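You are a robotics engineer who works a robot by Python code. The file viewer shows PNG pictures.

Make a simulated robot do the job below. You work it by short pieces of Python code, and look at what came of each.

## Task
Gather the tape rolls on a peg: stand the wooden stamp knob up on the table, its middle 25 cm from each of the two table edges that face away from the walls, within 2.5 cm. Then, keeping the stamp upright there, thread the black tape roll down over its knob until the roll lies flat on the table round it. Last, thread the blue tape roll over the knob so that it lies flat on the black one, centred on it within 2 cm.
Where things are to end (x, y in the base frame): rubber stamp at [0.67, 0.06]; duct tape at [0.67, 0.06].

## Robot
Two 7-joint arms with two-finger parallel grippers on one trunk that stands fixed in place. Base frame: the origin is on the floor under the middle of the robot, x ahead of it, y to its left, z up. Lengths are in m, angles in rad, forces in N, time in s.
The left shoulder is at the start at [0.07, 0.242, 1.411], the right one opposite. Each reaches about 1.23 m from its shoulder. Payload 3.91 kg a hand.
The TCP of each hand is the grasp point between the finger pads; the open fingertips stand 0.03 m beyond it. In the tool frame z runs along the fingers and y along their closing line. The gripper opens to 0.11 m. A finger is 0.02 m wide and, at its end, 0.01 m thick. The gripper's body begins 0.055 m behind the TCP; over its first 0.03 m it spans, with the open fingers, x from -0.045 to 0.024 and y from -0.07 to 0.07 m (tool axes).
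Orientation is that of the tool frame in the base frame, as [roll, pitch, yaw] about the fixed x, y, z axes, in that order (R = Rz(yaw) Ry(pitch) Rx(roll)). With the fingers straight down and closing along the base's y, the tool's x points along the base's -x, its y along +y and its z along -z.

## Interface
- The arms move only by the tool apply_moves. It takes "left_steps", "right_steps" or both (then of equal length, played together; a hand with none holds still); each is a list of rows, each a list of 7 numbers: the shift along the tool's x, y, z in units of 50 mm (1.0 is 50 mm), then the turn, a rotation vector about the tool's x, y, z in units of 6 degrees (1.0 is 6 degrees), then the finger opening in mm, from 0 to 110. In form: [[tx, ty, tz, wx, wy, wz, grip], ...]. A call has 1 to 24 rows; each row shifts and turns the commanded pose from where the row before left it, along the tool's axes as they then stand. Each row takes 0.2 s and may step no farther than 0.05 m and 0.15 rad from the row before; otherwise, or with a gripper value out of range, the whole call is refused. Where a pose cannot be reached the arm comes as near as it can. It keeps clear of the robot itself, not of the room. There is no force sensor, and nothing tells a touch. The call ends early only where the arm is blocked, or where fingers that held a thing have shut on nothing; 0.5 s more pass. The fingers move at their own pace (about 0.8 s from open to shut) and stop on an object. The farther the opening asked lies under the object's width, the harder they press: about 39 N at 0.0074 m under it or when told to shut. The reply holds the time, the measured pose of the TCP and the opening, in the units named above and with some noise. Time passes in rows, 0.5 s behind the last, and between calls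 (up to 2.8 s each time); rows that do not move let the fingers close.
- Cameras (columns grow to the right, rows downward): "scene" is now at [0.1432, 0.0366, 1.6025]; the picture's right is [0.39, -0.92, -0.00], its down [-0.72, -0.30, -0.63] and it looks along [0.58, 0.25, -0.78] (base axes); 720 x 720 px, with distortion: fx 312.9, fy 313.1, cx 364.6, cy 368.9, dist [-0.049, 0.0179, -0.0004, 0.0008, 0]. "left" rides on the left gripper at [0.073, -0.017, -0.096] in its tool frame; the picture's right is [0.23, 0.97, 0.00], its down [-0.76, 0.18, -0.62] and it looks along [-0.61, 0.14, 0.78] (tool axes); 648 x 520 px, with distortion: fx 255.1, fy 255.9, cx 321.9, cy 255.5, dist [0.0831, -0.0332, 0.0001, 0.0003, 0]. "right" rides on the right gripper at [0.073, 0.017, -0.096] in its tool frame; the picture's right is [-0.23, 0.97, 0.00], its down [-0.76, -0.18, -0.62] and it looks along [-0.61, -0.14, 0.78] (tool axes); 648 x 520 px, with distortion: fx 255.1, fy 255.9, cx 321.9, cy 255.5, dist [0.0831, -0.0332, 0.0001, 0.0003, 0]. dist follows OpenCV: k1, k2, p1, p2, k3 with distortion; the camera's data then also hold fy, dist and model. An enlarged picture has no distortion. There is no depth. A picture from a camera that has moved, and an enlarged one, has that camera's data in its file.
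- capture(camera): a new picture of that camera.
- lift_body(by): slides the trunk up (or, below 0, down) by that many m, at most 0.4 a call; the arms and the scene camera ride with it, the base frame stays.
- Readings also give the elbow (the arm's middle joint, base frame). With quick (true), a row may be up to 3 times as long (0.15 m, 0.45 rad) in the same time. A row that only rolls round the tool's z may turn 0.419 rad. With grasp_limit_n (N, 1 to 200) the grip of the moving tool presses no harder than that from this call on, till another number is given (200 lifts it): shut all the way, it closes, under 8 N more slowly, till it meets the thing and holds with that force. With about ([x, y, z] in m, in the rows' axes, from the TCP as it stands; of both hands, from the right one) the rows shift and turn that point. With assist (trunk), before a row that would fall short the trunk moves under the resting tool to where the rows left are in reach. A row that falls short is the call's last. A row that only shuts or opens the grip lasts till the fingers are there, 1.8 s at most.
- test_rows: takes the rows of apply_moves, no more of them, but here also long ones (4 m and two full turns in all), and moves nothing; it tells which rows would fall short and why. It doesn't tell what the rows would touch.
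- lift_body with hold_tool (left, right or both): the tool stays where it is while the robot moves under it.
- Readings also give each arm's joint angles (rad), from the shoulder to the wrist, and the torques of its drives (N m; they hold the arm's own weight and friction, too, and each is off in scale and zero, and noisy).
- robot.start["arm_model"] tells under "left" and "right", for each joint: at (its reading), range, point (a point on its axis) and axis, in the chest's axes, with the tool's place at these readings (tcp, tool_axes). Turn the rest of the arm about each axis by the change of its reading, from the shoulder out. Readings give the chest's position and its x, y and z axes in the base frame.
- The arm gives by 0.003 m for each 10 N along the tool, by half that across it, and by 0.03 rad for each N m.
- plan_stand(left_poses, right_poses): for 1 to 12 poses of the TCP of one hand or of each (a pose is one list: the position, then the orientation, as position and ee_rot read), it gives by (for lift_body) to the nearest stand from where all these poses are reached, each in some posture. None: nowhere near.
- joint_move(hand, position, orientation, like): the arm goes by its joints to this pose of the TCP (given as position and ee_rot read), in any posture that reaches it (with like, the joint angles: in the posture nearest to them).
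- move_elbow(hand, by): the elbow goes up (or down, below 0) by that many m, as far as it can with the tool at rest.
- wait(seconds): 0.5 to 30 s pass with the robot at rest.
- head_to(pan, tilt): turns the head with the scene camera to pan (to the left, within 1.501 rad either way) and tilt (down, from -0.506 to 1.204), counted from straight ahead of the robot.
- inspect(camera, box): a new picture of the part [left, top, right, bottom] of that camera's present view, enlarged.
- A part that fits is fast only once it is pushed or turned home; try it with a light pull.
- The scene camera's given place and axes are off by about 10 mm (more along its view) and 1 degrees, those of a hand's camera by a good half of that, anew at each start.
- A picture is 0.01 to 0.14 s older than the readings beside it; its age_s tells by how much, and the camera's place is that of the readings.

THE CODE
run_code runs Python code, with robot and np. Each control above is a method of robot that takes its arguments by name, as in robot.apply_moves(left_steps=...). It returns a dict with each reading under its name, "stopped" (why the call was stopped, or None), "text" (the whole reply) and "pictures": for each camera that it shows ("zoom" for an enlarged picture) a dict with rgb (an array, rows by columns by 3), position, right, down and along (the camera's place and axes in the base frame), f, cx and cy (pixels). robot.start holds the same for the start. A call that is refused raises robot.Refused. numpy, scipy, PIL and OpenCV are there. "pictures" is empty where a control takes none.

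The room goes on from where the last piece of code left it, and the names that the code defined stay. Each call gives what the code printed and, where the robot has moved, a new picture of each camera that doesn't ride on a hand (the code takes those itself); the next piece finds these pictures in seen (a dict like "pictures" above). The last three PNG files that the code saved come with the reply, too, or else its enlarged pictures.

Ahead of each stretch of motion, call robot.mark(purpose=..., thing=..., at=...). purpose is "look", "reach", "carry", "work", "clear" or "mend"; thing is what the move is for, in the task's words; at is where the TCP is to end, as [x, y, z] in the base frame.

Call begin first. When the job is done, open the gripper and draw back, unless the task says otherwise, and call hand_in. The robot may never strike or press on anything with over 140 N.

Request:
begin()

```text
The code runs in /workdir/runs/start0.
time: 0.0
left_position: [0.6147, 0.5094, 1.1284]
left_ee_rot: [-3.142, -0.002, 3.141]
left_gripper_width: 0.11
left_joint angles: [0.272, 1.077, -0.148, 2.056, 1.197, -1.911, 0.524]
left_joint torques: [29.06, 36.84, 13.9, -2.68, -0.11, 0.01, 0.07]
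left_elbow: [0.1755, 0.7126, 1.1692]
right_position: [0.862, -0.2092, 1.1153]
right_ee_rot: [-3.14, -0.002, -3.14]
right_gripper_width: 0.1102
right_joint angles: [1.155, 0.66, -1.134, 1.574, 1.237, -1.73, 0.813]
right_joint torques: [52.28, 9.38, 18.24, 4.98, -0.17, 0.12, -0.85]
right_elbow: [0.4851, -0.549, 1.2425]
trunk travel left (down, up): [-0.856, 0.084]
chest position: [0.0127, 0.0031, 1.4093]
chest axes: [[1.0, 0.0004, -0.0087], [-0.0004, 1.0, -0.0019], [0.0086, 0.0019, 1.0]]
head pan, tilt: [0.401, 0.881]
at 0 s; pictures: scene
```

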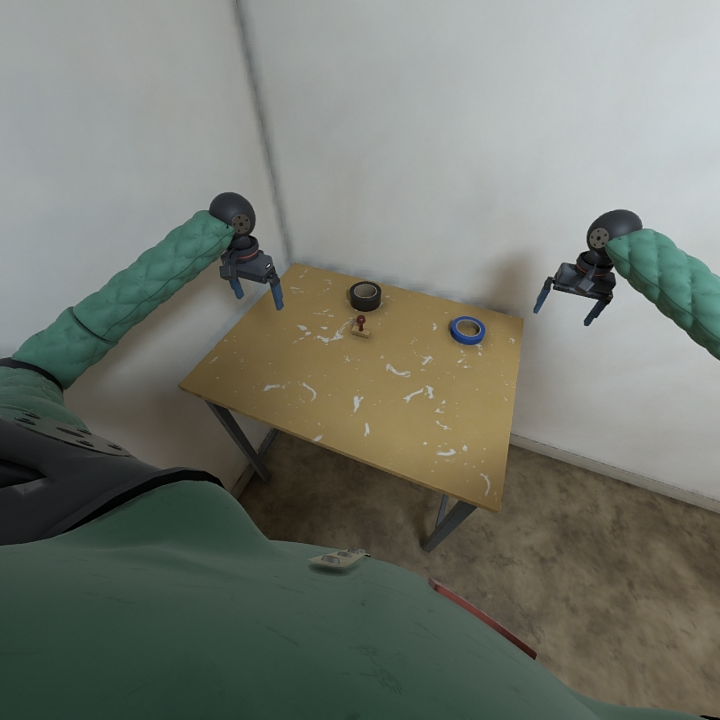

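```python
import numpy as np, cv2
from PIL import Image
print(robot.start.keys())
print(robot.start['arm_model'])
p=robot.start['pictures']['scene']
print({k:v for k,v in p.items() if k!='rgb'})
z1=robot.inspect(camera='scene',box=[320,260,420,360])
z2=robot.inspect(camera='scene',box=[420,280,520,380])
z3=robot.inspect(camera='scene',box=[160,200,540,580])
for z in (z1,z2,z3):
    print({k:v for k,v in z['pictures']['zoom'].items() if k!='rgb'}, z['pictures']['zoom']['rgb'].shape)
```

```text
dict_keys(['stopped', 'text', 'time', 'left_position', 'left_ee_rot', 'left_gripper_width', 'left_joint angles', 'left_joint torques', 'left_elbow', 'right_position', 'right_ee_rot', 'right_gripper_width', 'right_joint angles', 'right_joint torques', 'right_elbow', 'trunk travel left (down, up)', 'chest position', 'chest axes', 'head pan, tilt', 'pictures', 'arm_model'])
{'left': {'at': [0.27279, 1.07634, -0.148, 2.05635, 1.19782, -1.91061, 0.52447], 'range': [[-1.15192, 2.96706], [-0.40143, 2.56563], [-2.56563, 2.56563], [0.03491, 2.51327], [-2.86234, 2.86234], [-2.00713, 2.00713], [-3.00197, 3.00197]], 'point': [[0.0578, 0.1532, 0.0015], [0.0578, 0.2399, 0.0017], [0.0792, 0.3828, -0.072], [0.1657, 0.7137, -0.2384], [0.3166, 0.6659, -0.1957], [0.5918, 0.5052, -0.0787], [0.5927, 0.5054, -0.1337]], 'axis': [[0.0, -1.0, -0.0019], [0.9606, -0.0005, 0.2778], [-0.1318, -0.881, 0.4543], [0.1002, -0.4678, -0.8781], [-0.8107, 0.4733, -0.3447], [-0.5006, -0.8656, -0.0111], [-0.016, -0.0035, 0.9999]], 'slides': [False, False, False, False, False, False, False], 'tcp': [0.5948, 0.5059, -0.2686], 'tool_axes': [[-0.9999, 0.0, -0.016], [0.0, 1.0, 0.0035], [0.016, 0.0035, -0.9999]]}, 'right': {'at': [1.15506, 0.66061, -1.13446, 1.57481, 1.23691, -1.72927, 0.81367], 'range': [[-1.15192, 2.96706],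 [-0.40143, 2.56563], [-2.56563, 2.56563], [0.03491, 2.51327], [-2.86234, 2.86234], [-2.00713, 2.00713], [-3.00197, 3.00197]], 'point': [[0.0578, -0.1585, 0.001], [0.0578, -0.2451, 0.0008], [0.1754, -0.3446, -0.0501], [0.4751, -0.55, -0.1626], [0.61, -0.458, -0.147], [0.8391, -0.2144, -0.0891], [0.84, -0.2142, -0.1441]], 'axis': [[0.0, -1.0, -0.0019], [-0.3959, 0.0017, -0.9183], [0.7252, -0.6129, -0.3137], [0.1207, -0.3355, 0.9343], [0.675, 0.7178, 0.1706], [0.7272, -0.6863, 0.0104], [0.0164, 0.0022, -0.9999]], 'slides': [False, False, False, False, False, False, False], 'tcp': [0.8422, -0.2139, -0.279], 'tool_axes': [[-0.9999, -0.0007, -0.0164], [-0.0007, 1.0, 0.0022], [0.0164, 0.0022, -0.9999]]}}
{'position': array([0.1432, 0.0366, 1.6025]), 'right': array([ 0.3903, -0.9207, -0.0017]), 'down': array([-0.7163, -0.3025, -0.6289]), 'along': array([ 0.5785,  0.2466, -0.7775]), 'f': 312.9, 'cx': 364.6, 'cy': 368.9, 'fy': 313.1, 'dist': array([-0.049 ,  0.0179, -0.0004,  0.0008,  0.    ]), 'model': 'radial', 'age_s': 0.072}
{'position': array([0.1432, 0.0366, 1.6025]), 'right': array([ 0.3903, -0.9207, -0.0017]), 'down': array([-0.7163, -0.3025, -0.6289]), 'along': array([ 0.5785,  0.2466, -0.7775]), 'f': 2238.2, 'cx': 321.4, 'cy': 783.5, 'age_s': 0.072} (720, 720, 3)
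{'position': array([0.1432, 0.0366, 1.6025]), 'right': array([ 0.3903, -0.9207, -0.0017]), 'down': array([-0.7163, -0.3025, -0.6289]), 'along': array([ 0.5785,  0.2466, -0.7775]), 'f': 2210.1, 'cx': -391.8, 'cy': 637.9, 'age_s': 0.072} (720, 720, 3)
{'position': array([0.1432, 0.0366, 1.6025]), 'right': array([ 0.3903, -0.9207, -0.0017]), 'down': array([-0.7163, -0.3025, -0.6289]), 'along': array([ 0.5785,  0.2466, -0.7775]), 'f': 575.0, 'cx': 388.8, 'cy': 318.9, 'age_s': 0.072} (720, 720, 3)
at 0 s; pictures: 002_zoom.png, 003_zoom.png, 004_zoom.png
```

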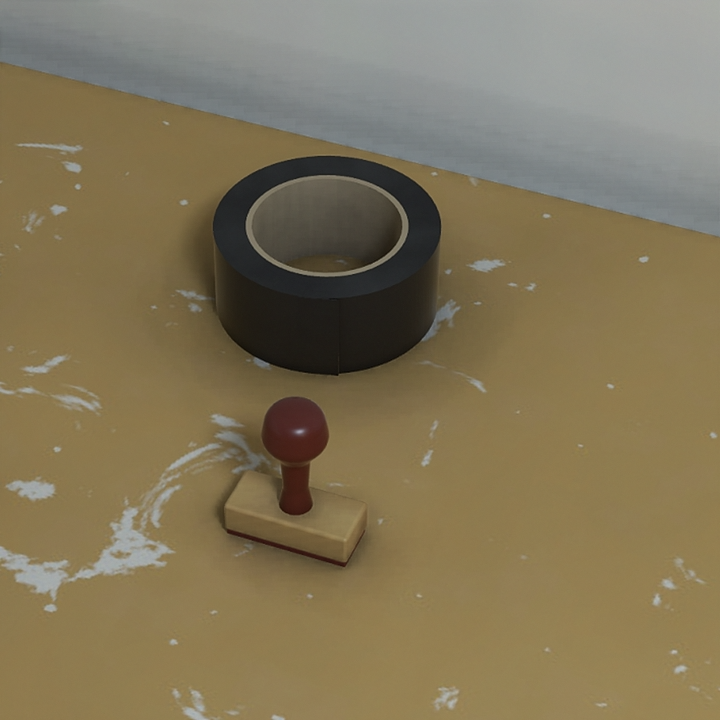

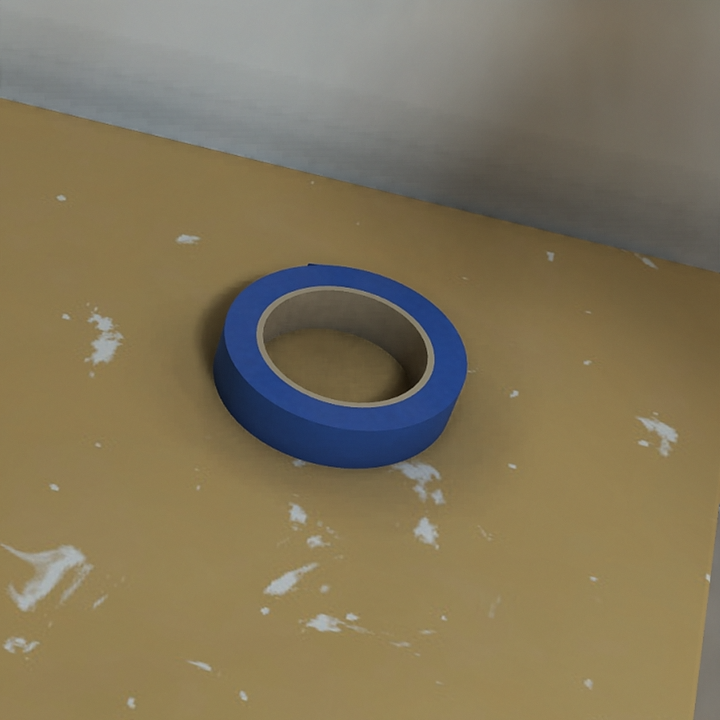

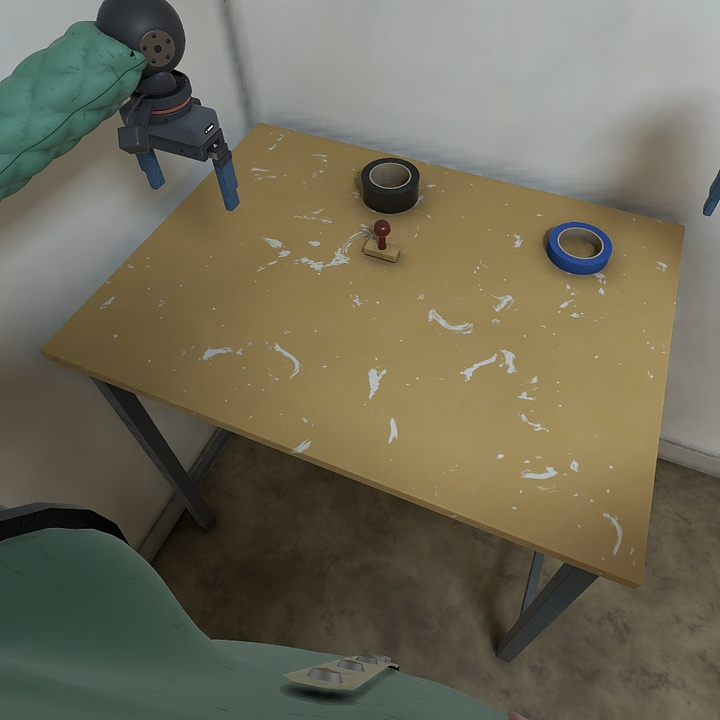

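```python
L0=robot.capture(camera='left')['pictures']['left']
R0=robot.capture(camera='right')['pictures']['right']
S0=robot.capture(camera='scene')['pictures']['scene']
for n,p in (('L0',L0),('R0',R0)):
    print({k:v for k,v in p.items() if k!='rgb'})
    Image.fromarray(p['rgb']).resize((1296,1040),Image.LANCZOS).save(n+'.png')
```

```text
{'position': array([0.5424, 0.4948, 1.2242]), 'right': array([-0.2284,  0.9736,  0.0011]), 'down': array([0.7637, 0.1785, 0.6204]), 'along': array([ 0.6037,  0.1425, -0.7843]), 'f': 255.1, 'cx': 321.9, 'cy': 255.5, 'fy': 255.9, 'dist': array([ 0.0831, -0.0332,  0.0001,  0.0003,  0.    ]), 'model': 'radial', 'age_s': 0.068}
{'position': array([ 0.7904, -0.191 ,  1.2126]), 'right': array([ 0.2258,  0.9742, -0.0026]), 'down': array([ 0.7621, -0.175 ,  0.6234]), 'along': array([ 0.6068, -0.1426, -0.7819]), 'f': 255.1, 'cx': 321.9, 'cy': 255.5, 'fy': 255.9, 'dist': array([ 0.0831, -0.0332,  0.0001,  0.0003,  0.    ]), 'model': 'radial', 'age_s': 0.084}
at 0 s; pictures: L0.png, R0.png
```

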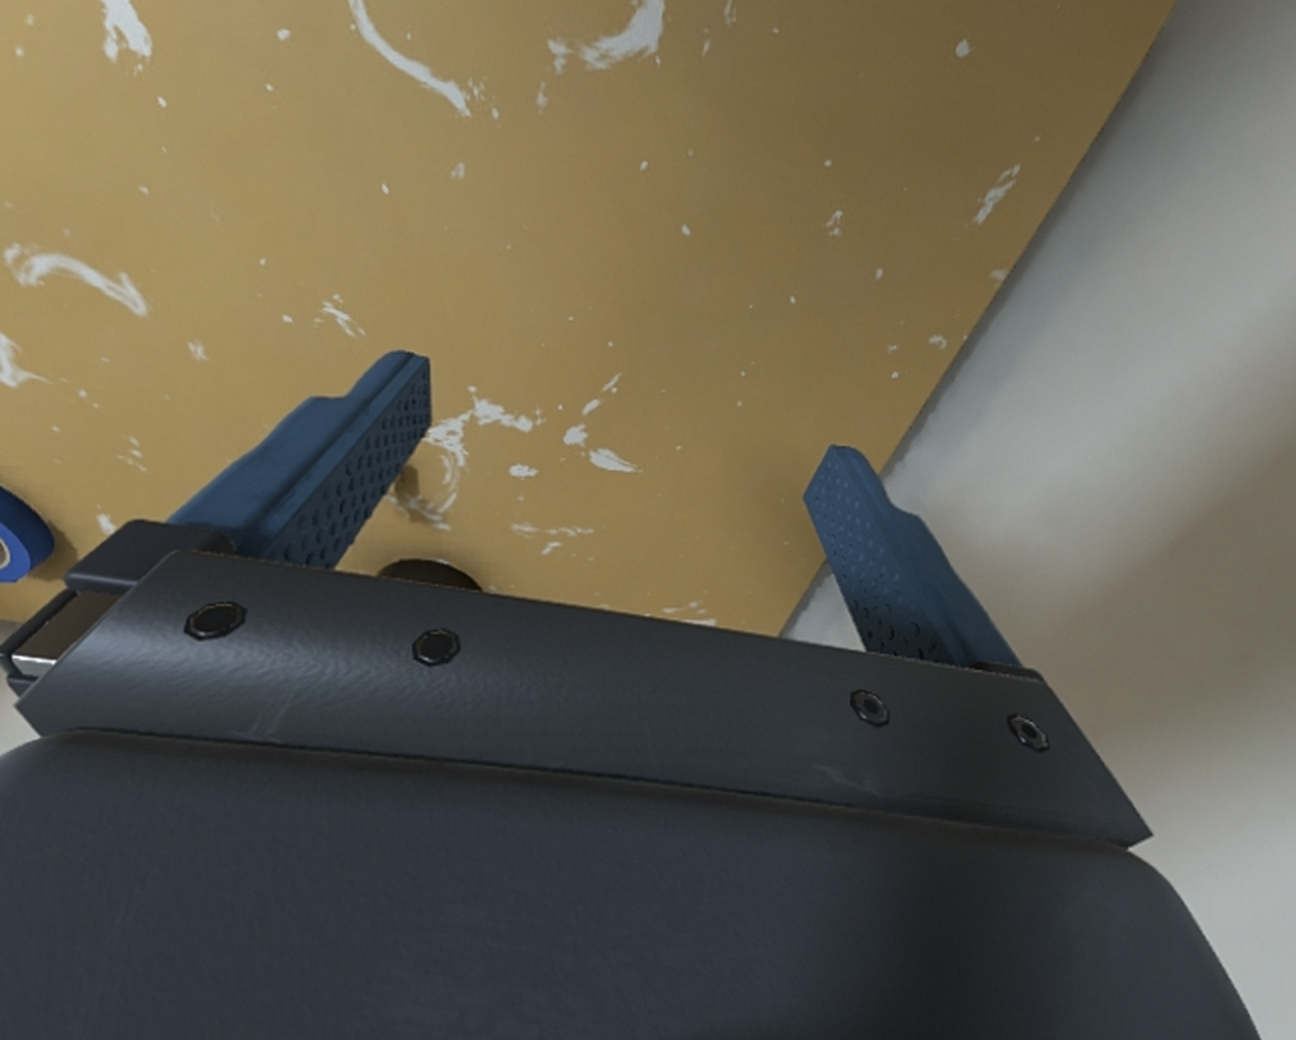

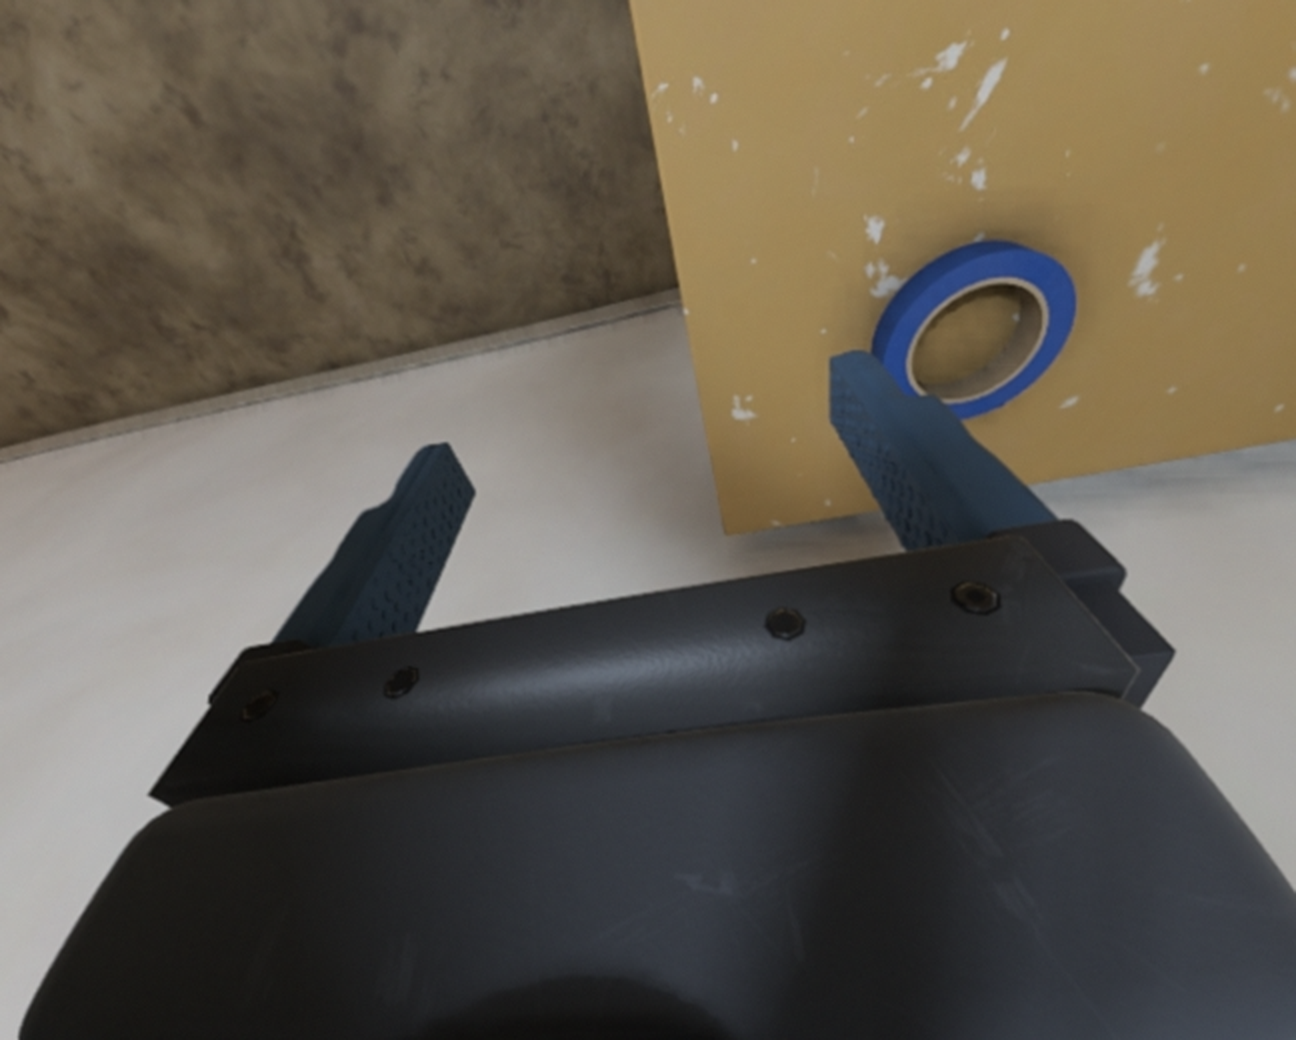

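```python
def Kd(p):
    K=np.array([[p['f'],0,p['cx']],[0,p.get('fy',p['f']),p['cy']],[0,0,1.]])
    d=np.array(p.get('dist',np.zeros(5)),float)
    return K,d
def Rc(p):
    M=np.array([p['right'],p['down'],p['along']],float).T
    u,s,vt=np.linalg.svd(M); return u@vt
def ray(p,uv):
    K,d=Kd(p); uv=np.array(uv,float).reshape(-1,1,2)
    n=cv2.undistortPointsIter(uv,K,d,None,None,(3,100,1e-9)).reshape(-1,2)
    r=np.c_[n,np.ones(len(n))]@Rc(p).T
    return r/np.linalg.norm(r,axis=1,keepdims=True)
def onz(p,uv,z):
    r=ray(p,uv); c=np.array(p['position'],float)
    return c+r*((z-c[2])/r[:,2:3])
def proj(p,X):
    K,d=Kd(p); X=np.array(X,float).reshape(-1,3)
    Xc=(X-np.array(p['position']))@Rc(p)
    return cv2.projectPoints(Xc,np.zeros(3),np.zeros(3),K,d)[0].reshape(-1,2)
def tri(obs):
    A=np.zeros((3,3));b=np.zeros(3)
    for p,uv in obs:
        r=ray(p,uv)[0];M=np.eye(3)-np.outer(r,r);A+=M;b+=M@np.array(p['position'])
    X=np.linalg.solve(A,b)
    return X,[float(np.linalg.norm(np.cross(X-np.array(p['position']),ray(p,uv)[0]))) for p,uv in obs]
Z1,Z2,Z3=[z['pictures']['zoom'] for z in (z1,z2,z3)]
print('corner',tri([(Z3,(684,226)),(R0,(725/2,535/2))]))
print('mark',tri([(Z2,(660,432)),(R0,(741/2,408/2))]))
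print('mark',tri([(Z2,(187,239)),(R0,(1069/2,402/2))]))
print('mark',tri([(Z2,(426,531)),(R0,(875/2,229/2))]))
print('mark',tri([(Z2,(297,513)),(R0,(979/2,179/2))]))
print('markL',tri([(Z3,(272,243)),(L0,(609/2,461/2))]))
print('markL',tri([(Z3,(107,303)),(L0,(996/2,195/2))]))
print('markL',tri([(Z1,(33,489)),(L0,(522/2,471/2))]))
print('markL',tri([(Z3,(293,375)),(L0,(462/2,107/2))]))
```

```text
corner (array([ 1.1522154 , -0.17688498,  0.82637251]), [0.015959616331253312, 0.015959616331253396])
mark (array([ 0.99833669, -0.14642123,  0.85085009]), [0.01601756528214049, 0.016017565282140718])
mark (array([1.06561851, 0.10041623, 0.83256491]), [0.011450215878665793, 0.011450215878665734])
mark (array([ 0.89649299, -0.05412133,  0.84695409]), [0.014009413798003101, 0.014009413798003115])
mark (array([0.88508051, 0.00332773, 0.84552122]), [0.01353241857732503, 0.01353241857732491])
markL (array([0.75034101, 0.51825744, 0.89676743]), [0.0027887928596734054, 0.0027887928596732076])
markL (array([0.53963315, 0.71353533, 0.86603571]), [0.006868084855817569, 0.006868084855817592])
markL (array([0.78389416, 0.45339705, 0.88788863]), [0.00020370967109707973, 0.00020370967109731777])
markL (array([0.5723241 , 0.38815687, 0.80124299]), [0.005660791923661545, 0.005660791923661596])
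at 0 s; pictures: none, as the robot has not moved
```

```python
def ortho(p,z,xr=(0.35,1.25),yr=(-0.3,0.9),res=0.001):
    xs=np.arange(xr[1],xr[0],-res); ys=np.arange(yr[1],yr[0],-res)
    X,Y=np.meshgrid(xs,ys,indexing='ij')
    P=np.c_[X.ravel(),Y.ravel(),np.full(X.size,z)]
    Pc=(P-np.array(p['position']))@Rc(p)
    K,d=Kd(p)
    x=Pc[:,0]/Pc[:,2];y=Pc[:,1]/Pc[:,2];r2=x*x+y*y
    rad=1+d[0]*r2+d[1]*r2**2+d[4]*r2**3
    xd=x*rad+2*d[2]*x*y+d[3]*(r2+2*x*x); yd=y*rad+d[2]*(r2+2*y*y)+2*d[3]*x*y
    u=K[0,0]*xd+K[0,2];v=K[1,1]*yd+K[1,2]
    bad=(Pc[:,2]<0.01)|(r2>3.0)
    u[bad]=-10;v[bad]=-10
    u=u.reshape(X.shape).astype(np.float32);v=v.reshape(X.shape).astype(np.float32)
    return cv2.remap(p['rgb'],u,v,cv2.INTER_CUBIC),u,v
oS=ortho(Z3,0.85)[0];oL=ortho(L0,0.85)[0];oR=ortho(R0,0.85)[0]
Image.fromarray(oS).save('oS.png');Image.fromarray(oL).save('oL.png');Image.fromarray(oR).save('oR.png')
```

```text
at 0 s; pictures: oS.png, oL.png, oR.png
```

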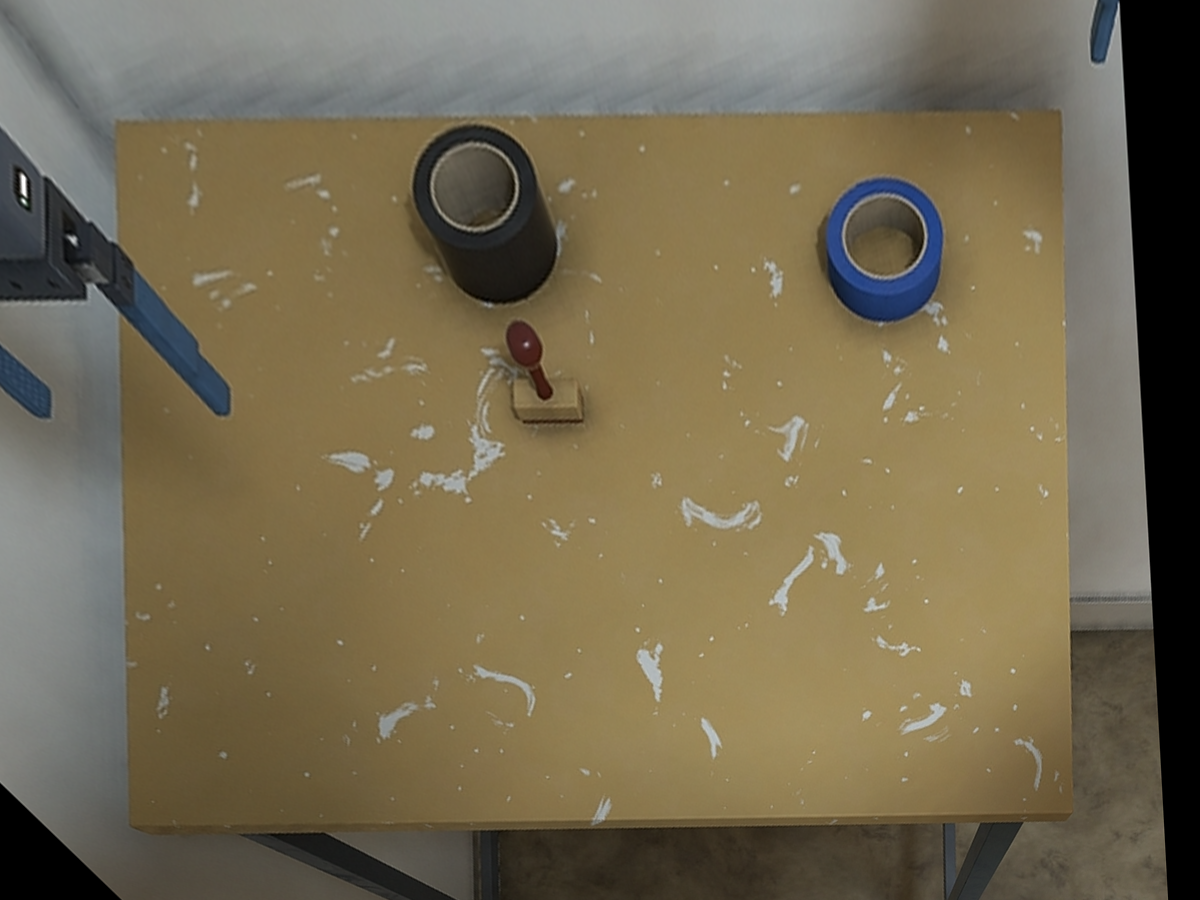

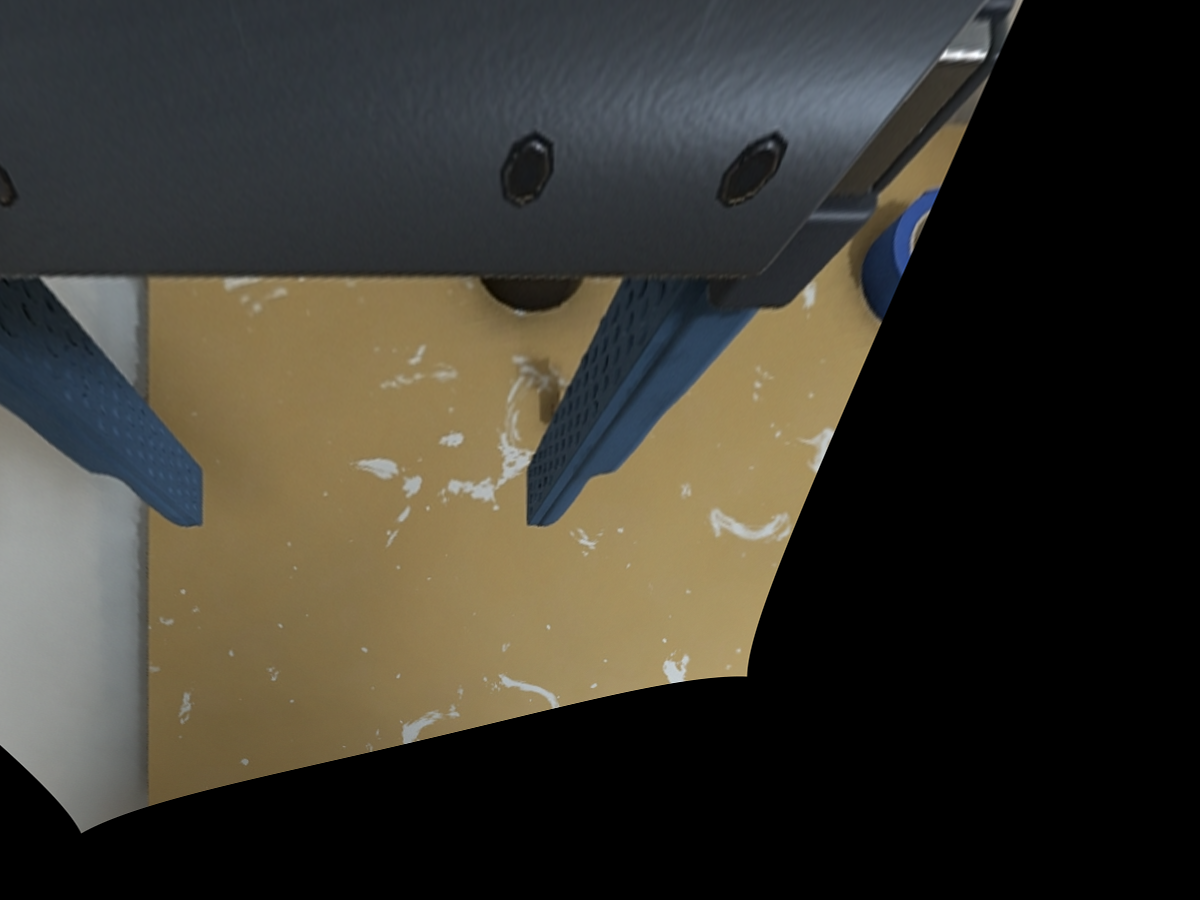

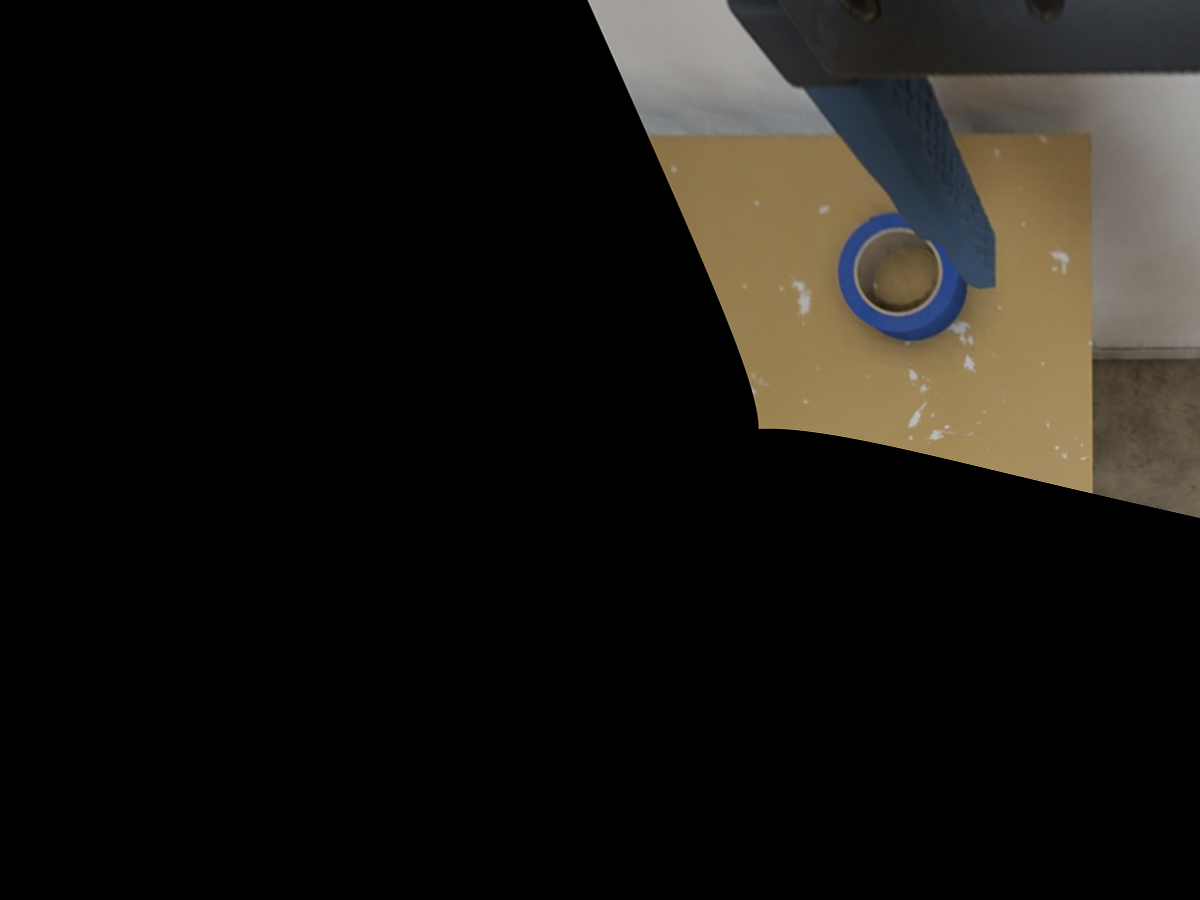

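```python
from scipy.spatial.transform import Rotation as Rot
from scipy.optimize import least_squares
tiles=[]
for bx in ([170,250,310,390],[290,250,430,390],[400,270,540,410],[170,340,310,480],[280,350,420,490],[390,380,530,520]):
    tiles.append(robot.inspect(camera='scene',box=bx)['pictures']['zoom'])
acc=np.zeros((900,1200,3));w=np.zeros((900,1200))
for t in tiles:
    o,u,v=ortho(t,0.85); o=o[:900,:1200];u=u[:900,:1200];v=v[:900,:1200]
    ww=np.clip(np.minimum(np.minimum(u,719-u),np.minimum(v,719-v))-2,0,60)
    acc+=o*ww[...,None];w+=ww
MAP=(acc/np.maximum(w,1e-6)[...,None]).astype(np.uint8)
Image.fromarray(MAP).save('map.png')
gl=robot.inspect(camera='scene',box=[205,225,305,325])['pictures']['zoom']
gr=robot.inspect(camera='scene',box=[525,240,625,340])['pictures']['zoom']
Image.fromarray(gl['rgb']).save('gl.png');Image.fromarray(gr['rgb']).save('gr.png')
```

```text
at 0 s; pictures: map.png, gl.png, gr.png
```

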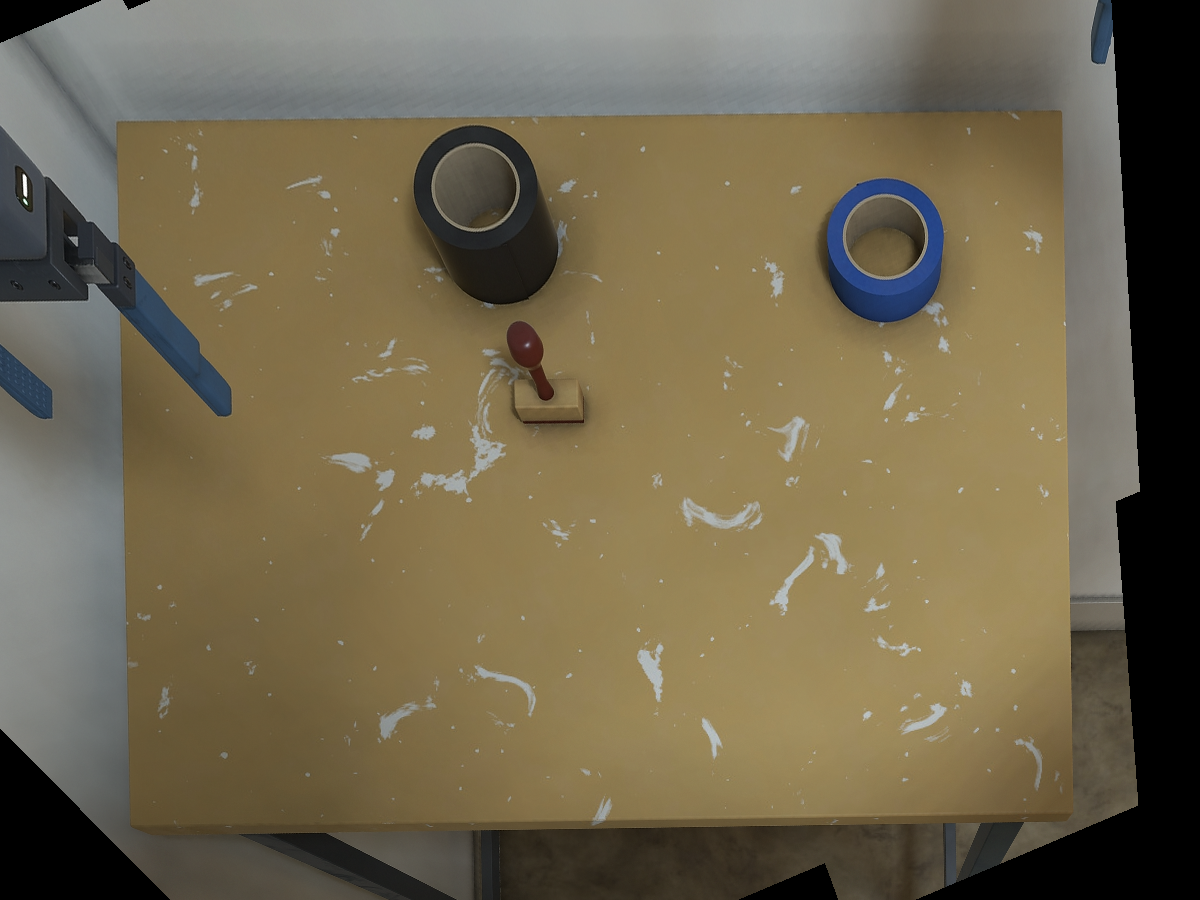

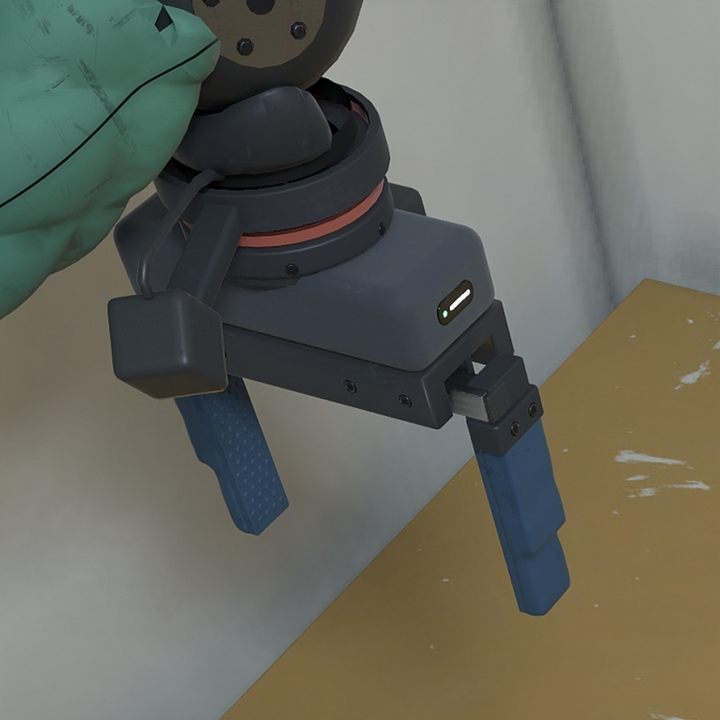

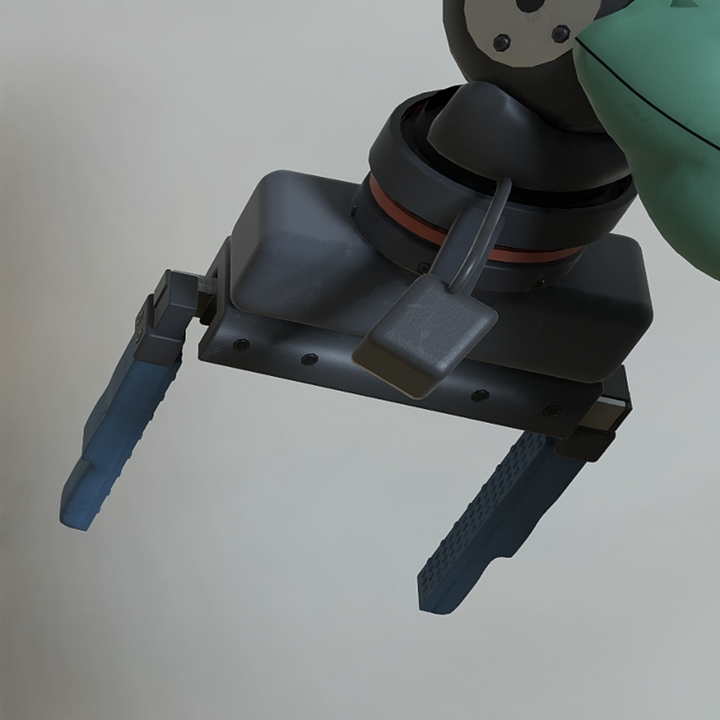

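```python
def feat(img):
    f=img.astype(np.float32); g=f[...,2]/(f[...,0]+8)
    g=cv2.GaussianBlur(g,(0,0),1.3)
    return g-cv2.GaussianBlur(g,(0,0),10)
def tablemask(img):
    f=img.astype(float)
    y=((f[...,0]>f[...,2]*1.4)&(f[...,0]>75)&(f[...,1]>0.68*f[...,0])).astype(np.uint8)
    return cv2.morphologyEx(y,cv2.MORPH_CLOSE,cv2.getStructuringElement(cv2.MORPH_ELLIPSE,(29,29)))
FM=feat(MAP); MM=tablemask(MAP)
MM[110:315,400:565]=0;MM[310:430,503:592]=0;MM[170:328,815:948]=0
H=18
MMe=cv2.erode(MM,np.ones((2*H+7,2*H+7),np.uint8))
pts=cv2.goodFeaturesToTrack(FM,200,0.01,22,mask=MMe,blockSize=9).reshape(-1,2).astype(int)
print(len(pts))
def m2w(c,r,z=0.85): return np.array([1.25-r*0.001,0.9-c*0.001,z])
def match(p,z=0.85,shift=(27,12),S=22,thr=0.8):
    o,u,v=ortho(p,z); F=feat(o); mk=cv2.erode(tablemask(o),np.ones((2*H+3,2*H+3),np.uint8))
    out=[]
    for c,r in pts:
        sh=shift(c,r) if callable(shift) else shift
        c2,r2=int(round(c+sh[0])),int(round(r+sh[1]))
        if r2-H-S<0 or c2-H-S<0 or r2+H+S>=899 or c2+H+S>=1199: continue
        res=cv2.matchTemplate(F[r2-H-S:r2+H+S+1,c2-H-S:c2+H+S+1],FM[r-H:r+H+1,c-H:c+H+1],cv2.TM_CCOEFF_NORMED)
        _,mx,_,(j,i)=cv2.minMaxLoc(res)
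        if mx<thr or not(0<i<2*S and 0<j<2*S): continue
        dj=0.5*(res[i,j-1]-res[i,j+1])/(res[i,j-1]-2*mx+res[i,j+1]);di=0.5*(res[i-1,j]-res[i+1,j])/(res[i-1,j]-2*mx+res[i+1,j])
        cc,rr=c2-S+j+dj,r2-S+i+di
        if not mk[int(rr),int(cc)]: continue
        out.append((c,r,cc,rr))
    out=np.array(out)
    if len(out)<4: return None
    A,inl=cv2.estimateAffine2D(out[:,:2].copy(),out[:,2:].copy(),ransacReprojThreshold=3.0)
    out=out[inl.ravel()>0]
    uvS=proj(S0,[m2w(c,r) for c,r in out[:,:2]]); uvH=proj(p,[m2w(c,r,z) for c,r in out[:,2:]])
    return uvS,uvH
OBS=[('left',L0)+match(L0),('right',R0)+match(R0)]
print([len(o[2]) for o in OBS])
def corr(p,e):
    q=dict(p);R=Rc(p); R2=R@Rot.from_rotvec(e[3:]).as_matrix()
    q['position']=np.array(p['position'])+R@e[:3]; q['right'],q['down'],q['along']=R2.T
    return q
def pose(r,h): return np.array(r[h+'_position']),Rot.from_euler('xyz',r[h+'_ee_rot']).as_matrix()
st=robot.start
def T(h,t,r=st):
    p,R=pose(r,h); return p+R@np.array(t)
# fingertips: cam, pic, hand, sx, sy, uv, sigma
FT=[('scene',gl,'left',1,1,(259,535),4),('scene',gl,'left',-1,1,(289,503),4),('scene',gr,'right',1,-1,(419,609),4),('scene',gr,'right',-1,-1,(417,575),4),('scene',gr,'right',1,1,(86,531),4)]
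h2=lambda a,b:((a-0.5)/2,(b-0.5)/2)
FT+=[('left',L0,'left',1,-1,h2(429,358),2),('left',L0,'left',-1,-1,h2(431,425),2),('left',L0,'left',1,1,h2(832,446),2),('left',L0,'left',-1,1,h2(804,497),2),
     ('right',R0,'right',1,-1,h2(446,443),2),('right',R0,'right',-1,-1,h2(475,492),2),('right',R0,'right',1,1,h2(830,358),2),('right',R0,'right',-1,1,h2(830,421),2)]
for c,p,h,sx,sy,uv,s in FT: print(c,h,uv,proj(p,T(h,[0.01*sx,0.055*sy,0.03])).round(1))
IDX={'scene':0,'left':6,'right':12}
def resid(x):
    r=[x[0:3]/np.array([.008,.008,.014]),x[3:6]/0.015,x[6:9]/0.005,x[9:12]/0.009,x[12:15]/0.005,x[15:18]/0.009,[(x[19]-0.01)/0.002,(x[20]-0.03)/0.002,(x[21]-0.055)/0.001]]
    Sc=corr(S0,x[:6])
    for k,(h,p,uvS,uvH) in enumerate(OBS):
        e=x[22+6*k:28+6*k]
        r+= [e[:3]/0.0007,e[3:]/0.002]
        pc=corr(corr(p,e),x[IDX[h]:IDX[h]+6])
        r.append(((onz(Sc,uvS,x[18])-onz(pc,uvH,x[18]))[:,:2]/0.0008).ravel())
    for c,p,h,sx,sy,uv,s in FT:
        r.append((proj(corr(p,x[IDX[c]:IDX[c]+6]),T(h,[x[19]*sx,x[21]*sy,x[20]]))[0]-uv)/s)
    return np.concatenate(r)
def solve():
    global XS,ZT
    x0=np.zeros(22+6*len(OBS));x0[18:22]=[0.85,0.01,0.03,0.055]
    s=least_squares(resid,x0,loss='soft_l1',f_scale=2,x_scale=0.01)
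    XS=s.x;ZT=XS[18];sd=np.sqrt(np.diag(np.linalg.inv(s.jac.T@s.jac)))
    np.set_printoptions(precision=4,suppress=True,linewidth=150)
    print(XS[:18].reshape(3,6),XS[18:22],'sd z',sd[18],'rms',np.sqrt(np.mean(s.fun**2)))
solve()
def C(p,c): return corr(p,XS[IDX[c]:IDX[c]+6])
Sc=C(S0,'scene')
def mapw(c,r,z=None): return onz(C(S0,'scene'),proj(S0,m2w(c,r)),ZT if z is None else z)[0]
for c,r in ((117,122),(1061,111),(1073,814),(131,826)): print(mapw(c,r))
```

```text
196
[60, 16]
scene left (259, 535) [[293.4 546. ]]
scene left (289, 503) [[326.9 513.9]]
scene right (419, 609) [[497.7 646.4]]
scene right (417, 575) [[495.  609.8]]
scene right (86, 531) [[158.  563.6]]
left left (214.25, 178.75) [[215.1 180.1]]
left left (215.25, 212.25) [[216.2 214.6]]
left left (415.75, 222.75) [[416.3 223.6]]
left left (401.75, 248.25) [[401.2 251. ]]
right right (222.75, 221.25) [[221.7 221.2]]
right right (237.25, 245.75) [[237.1 248.6]]
right right (414.75, 178.75) [[420.5 178.4]]
right right (414.75, 210.25) [[419.9 212.6]]
[[ 0.0049  0.0043 -0.0118 -0.0073  0.0117  0.0113]
 [ 0.0009  0.0009 -0.0006  0.0013 -0.0029 -0.0001]
 [ 0.0011  0.0008 -0.0055 -0.003   0.0003  0.0059]] [0.858  0.0096 0.0309 0.0555] sd z 0.0022688722090585868 rms 0.2633524179087409
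[1.1133 0.7445 0.858 ]
[ 1.1148 -0.1874  0.858 ]
[ 0.4193 -0.1892  0.858 ]
[0.4208 0.7459 0.858 ]
at 0 s; pictures: none, as the robot has not moved
```

```python
Z1c,Z2c=C(Z1,'scene'),C(Z2,'scene')
from scipy.ndimage import map_coordinates
def circ(c,r,z,a): return np.c_[c[0]+r*np.cos(a),c[1]+r*np.sin(a),np.full(len(a),z)]
def fitc(P):
    A=np.c_[2*P[:,:2],np.ones(len(P))];s=np.linalg.lstsq(A,(P[:,:2]**2).sum(1),rcond=None)[0]
    return s[:2],np.sqrt(s[2]+s[0]**2+s[1]**2)
def edgepts(p,c,r,z,a,w=0.002):
    im=cv2.GaussianBlur(p['rgb'].astype(np.float32),(0,0),0.8);out=[]
    rs=np.linspace(r-w,r+w,41)
    for t in a:
        uv=proj(p,np.c_[c[0]+rs*np.cos(t),c[1]+rs*np.sin(t),np.full(41,z)])
        v=np.stack([map_coordinates(im[...,k],[uv[:,1],uv[:,0]],order=3) for k in range(3)],1)
        g=np.linalg.norm(np.gradient(v,axis=0),axis=1);out.append(uv[np.argmax(g)])
    return np.array(out)
def roll(p,top,inner,bot,h0):
    def f(x):
        return np.r_[np.linalg.norm(onz(p,top,ZT+x[4])[:,:2]-x[:2],axis=1)-x[2],np.linalg.norm(onz(p,inner,ZT+x[4])[:,:2]-x[:2],axis=1)-x[3],np.linalg.norm(onz(p,bot,ZT)[:,:2]-x[:2],axis=1)-x[2]]
    c,r=fitc(onz(p,top,ZT+h0));x=least_squares(f,[*c,r,0.038,h0]).x
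    a=np.linspace(0,6.28,24,endpoint=False);d=p['position'][:2]-x[:2];a0=np.arctan2(d[1],d[0])
    top=edgepts(p,x[:2],x[2],ZT+x[4],a);inner=edgepts(p,x[:2],x[3],ZT+x[4],a,0.0012);bot=edgepts(p,x[:2],x[2],ZT,a0+np.linspace(-1.1,1.1,12))
    s=least_squares(f,x,loss='soft_l1',f_scale=0.0003);return s.x,np.std(s.fun)
BK=roll(Z1c,[(214,228),(441,228),(327,156),(328,298)],[(251,226),(402,226),(327,180),(327,272)],[(330,375),(260,358)],0.05);print(BK)
BL=roll(Z2c,[(224,332),(467,368),(330,265),(360,429)],[(263,335),(428,358),(330,291),(360,403)],[(355,468),(270,445)],0.025);print(BL)
print('stamp bottom',onz(Z1c,[(226,533),(345,567),(365,533)],ZT))
for h in (0.016,0.018,0.02,0.022):
    print(h,onz(Z1c,[(224,508),(345,541),(368,504),(246,473)],ZT+h)[:,:2].tolist())
for h in (0.055,0.06,0.065,0.07): print(h,onz(Z1c,[(295.5,430),(262,430),(329,430)],ZT+h)[:,:2].tolist())
Image.fromarray(Z1['rgb'][380:590,195:405]).resize((1050,1050),Image.BICUBIC).save('st.png')
```

```text
(array([0.9879, 0.3702, 0.0572, 0.0377, 0.0479]), np.float64(0.0001356679741164573))
(array([ 0.9646, -0.0096,  0.0557,  0.0378,  0.025 ]), np.float64(0.00012009007087815516))
stamp bottom [[0.8129 0.3506 0.858 ]
 [0.8134 0.2904 0.858 ]
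 [0.8375 0.2899 0.858 ]]
0.016 [[0.8131331426175276, 0.35110730080904956], [0.8143179745123823, 0.29096414755039096], [0.8407863914691981, 0.28994160012894804], [0.8385072802080082, 0.3508644935365584]]
0.018 [[0.8112884882030384, 0.3502279297568904], [0.8124700960605963, 0.2902484315872733], [0.838866490003999, 0.28922866661204816], [0.8365935804155877, 0.3499857831854707]]
0.02 [[0.8094438337885492, 0.34934855870473125], [0.8106222176088104, 0.2895327156241557], [0.8369465885388, 0.2885157330951482], [0.8346798806231674, 0.349107072834383]]
0.022 [[0.8075991793740601, 0.34846918765257207], [0.8087743391570243, 0.2888169996610381], [0.8350266870736008, 0.28780279957824834], [0.8327661808307469, 0.34822836248329536]]
0.055 [[0.835488809242256, 0.3239662053035741], [0.8297630813573572, 0.3380868260169889], [0.84121463355133, 0.30984534679171044]]
0.06 [[0.8304581608361269, 0.3218395691683295], [0.8247735661202701, 0.33585874847718294], [0.8361428512834556, 0.3078201537693522]]
0.065 [[0.8254275124299976, 0.3197129330330848], [0.8197840508831826, 0.3336306709373768], [0.8310710690155809, 0.3057949607469939]]
0.07 [[0.8203968640238686, 0.31758629689784024], [0.8147945356460953, 0.3314025933975708], [0.8259992867477064, 0.3037697677246357]]
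at 0 s; pictures: st.png
```

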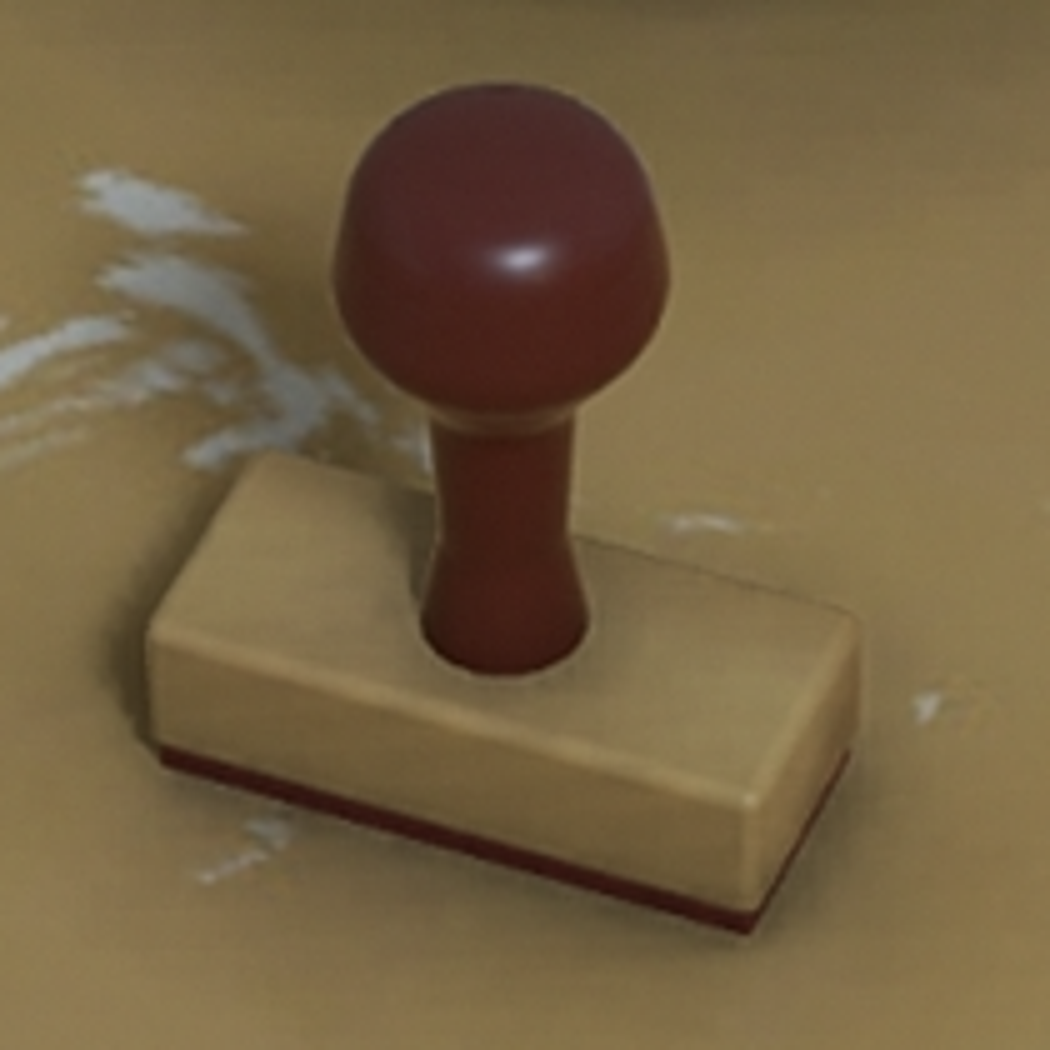

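```python
from scipy.spatial.transform import Slerp
RD=np.diag([-1.,1,-1])
def Ryaw(a): return Rot.from_euler('z',a).as_matrix()@RD
last=robot.start
def path(P,rad=0.04):
    P=[np.array(p,float) for p in P];out=[P[0]]
    for i in range(1,len(P)-1):
        a,b,c=P[i-1],P[i],P[i+1];la=np.linalg.norm(a-b);lc=np.linalg.norm(c-b)
        ra=min(rad,la*(0.7 if i==1 else 0.5));rc=min(rad,lc*(0.7 if i==len(P)-2 else 0.5))
        s=b+(a-b)/la*ra;e=b+(c-b)/lc*rc
        for t in np.linspace(0,1,15): out.append((1-t)**2*s+2*t*(1-t)*b+t*t*e)
    out.append(P[-1]);out=np.array(out)
    return out,np.r_[0,np.cumsum(np.linalg.norm(np.diff(out,axis=0),axis=1))]
def mkrows(p0,R0_,wps,R1,g0,g1=None,step=0.04,n=None,rad=0.04,gspan=(0,1)):
    pts_,s=path([p0]+list(wps),rad);L=s[-1]
    ang=np.linalg.norm(Rot.from_matrix(R0_.T@R1).as_rotvec())
    if n is None: n=int(max(3,np.ceil(L*1.35/step),np.ceil(ang*1.35/0.12)))
    t=(np.arange(n)+0.5)/n;v=np.minimum(1,np.minimum(t,1-t)/0.25);u=np.cumsum(v)/v.sum()
    sl=Slerp([0,1],Rot.from_matrix([R0_,R1]));rows=[];p=np.array(p0,float);R=R0_
    if g1 is None:g1=g0
    for k in u:
        q=np.array([np.interp(k*L,s,pts_[:,j]) for j in range(3)]);Rn=sl(min(k,1)).as_matrix()
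        g=g0+(g1-g0)*np.clip((k-gspan[0])/(gspan[1]-gspan[0]),0,1)
        rows.append([float(x) for x in (*(R.T@(q-p)/0.05),*(Rot.from_matrix(R.T@Rn).as_rotvec()/np.radians(6)),g)]);p=q;R=Rn
    return rows
def show(r,h): print('t',r['time'],r['stopped'],h,r[h+'_position'],r[h+'_ee_rot'],r[h+'_gripper_width'],'elbow',r[h+'_elbow'],'tq',r[h+'_joint torques'],'chest',r['chest position'])
def run(h,rows,**kw):
    global last
    last=robot.apply_moves(**{h+'_steps':rows},**kw);show(last,h);return last
def go(h,wps,R1,g0,g1=None,lim=None,**kw):
    p,R=pose(last,h)
    return run(h,mkrows(p,R,wps,R1,g0,g1,**kw),**({'grasp_limit_n':lim} if lim else {}))
def test(h,wps):
    p,R=pose(last,h);rows=[]
    for q in wps:
        rows.append([*map(float,R.T@(np.array(q)-p)/0.05),0,0,0,60]);p=np.array(q)
    print(robot.test_rows(**{h+'_steps':rows})['text'])
test('left',[(0.8255,0.32,1.0),(0.8255,0.32,0.92),(0.8255,0.32,0.97),(0.67,0.06,0.97),(0.67,0.06,0.92),(0.67,0.06,1.0),(0.988,0.417,0.98),(0.988,0.417,0.91),(0.988,0.417,1.02),(0.67,0.107,1.02),(0.67,0.107,0.91)])
test('right',[(0.9646,-0.056,0.96),(0.9646,-0.056,0.892),(0.9646,-0.056,1.0),(0.67,0.013,1.0),(0.67,0.013,0.94)])
r=robot.capture(camera='left');print(r.keys(),r['text'])
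```

```text
every row is in reach
every row is in reach
dict_keys(['stopped', 'text', 'taken', 'pictures']) taken
at 0 s; pictures: scene
```

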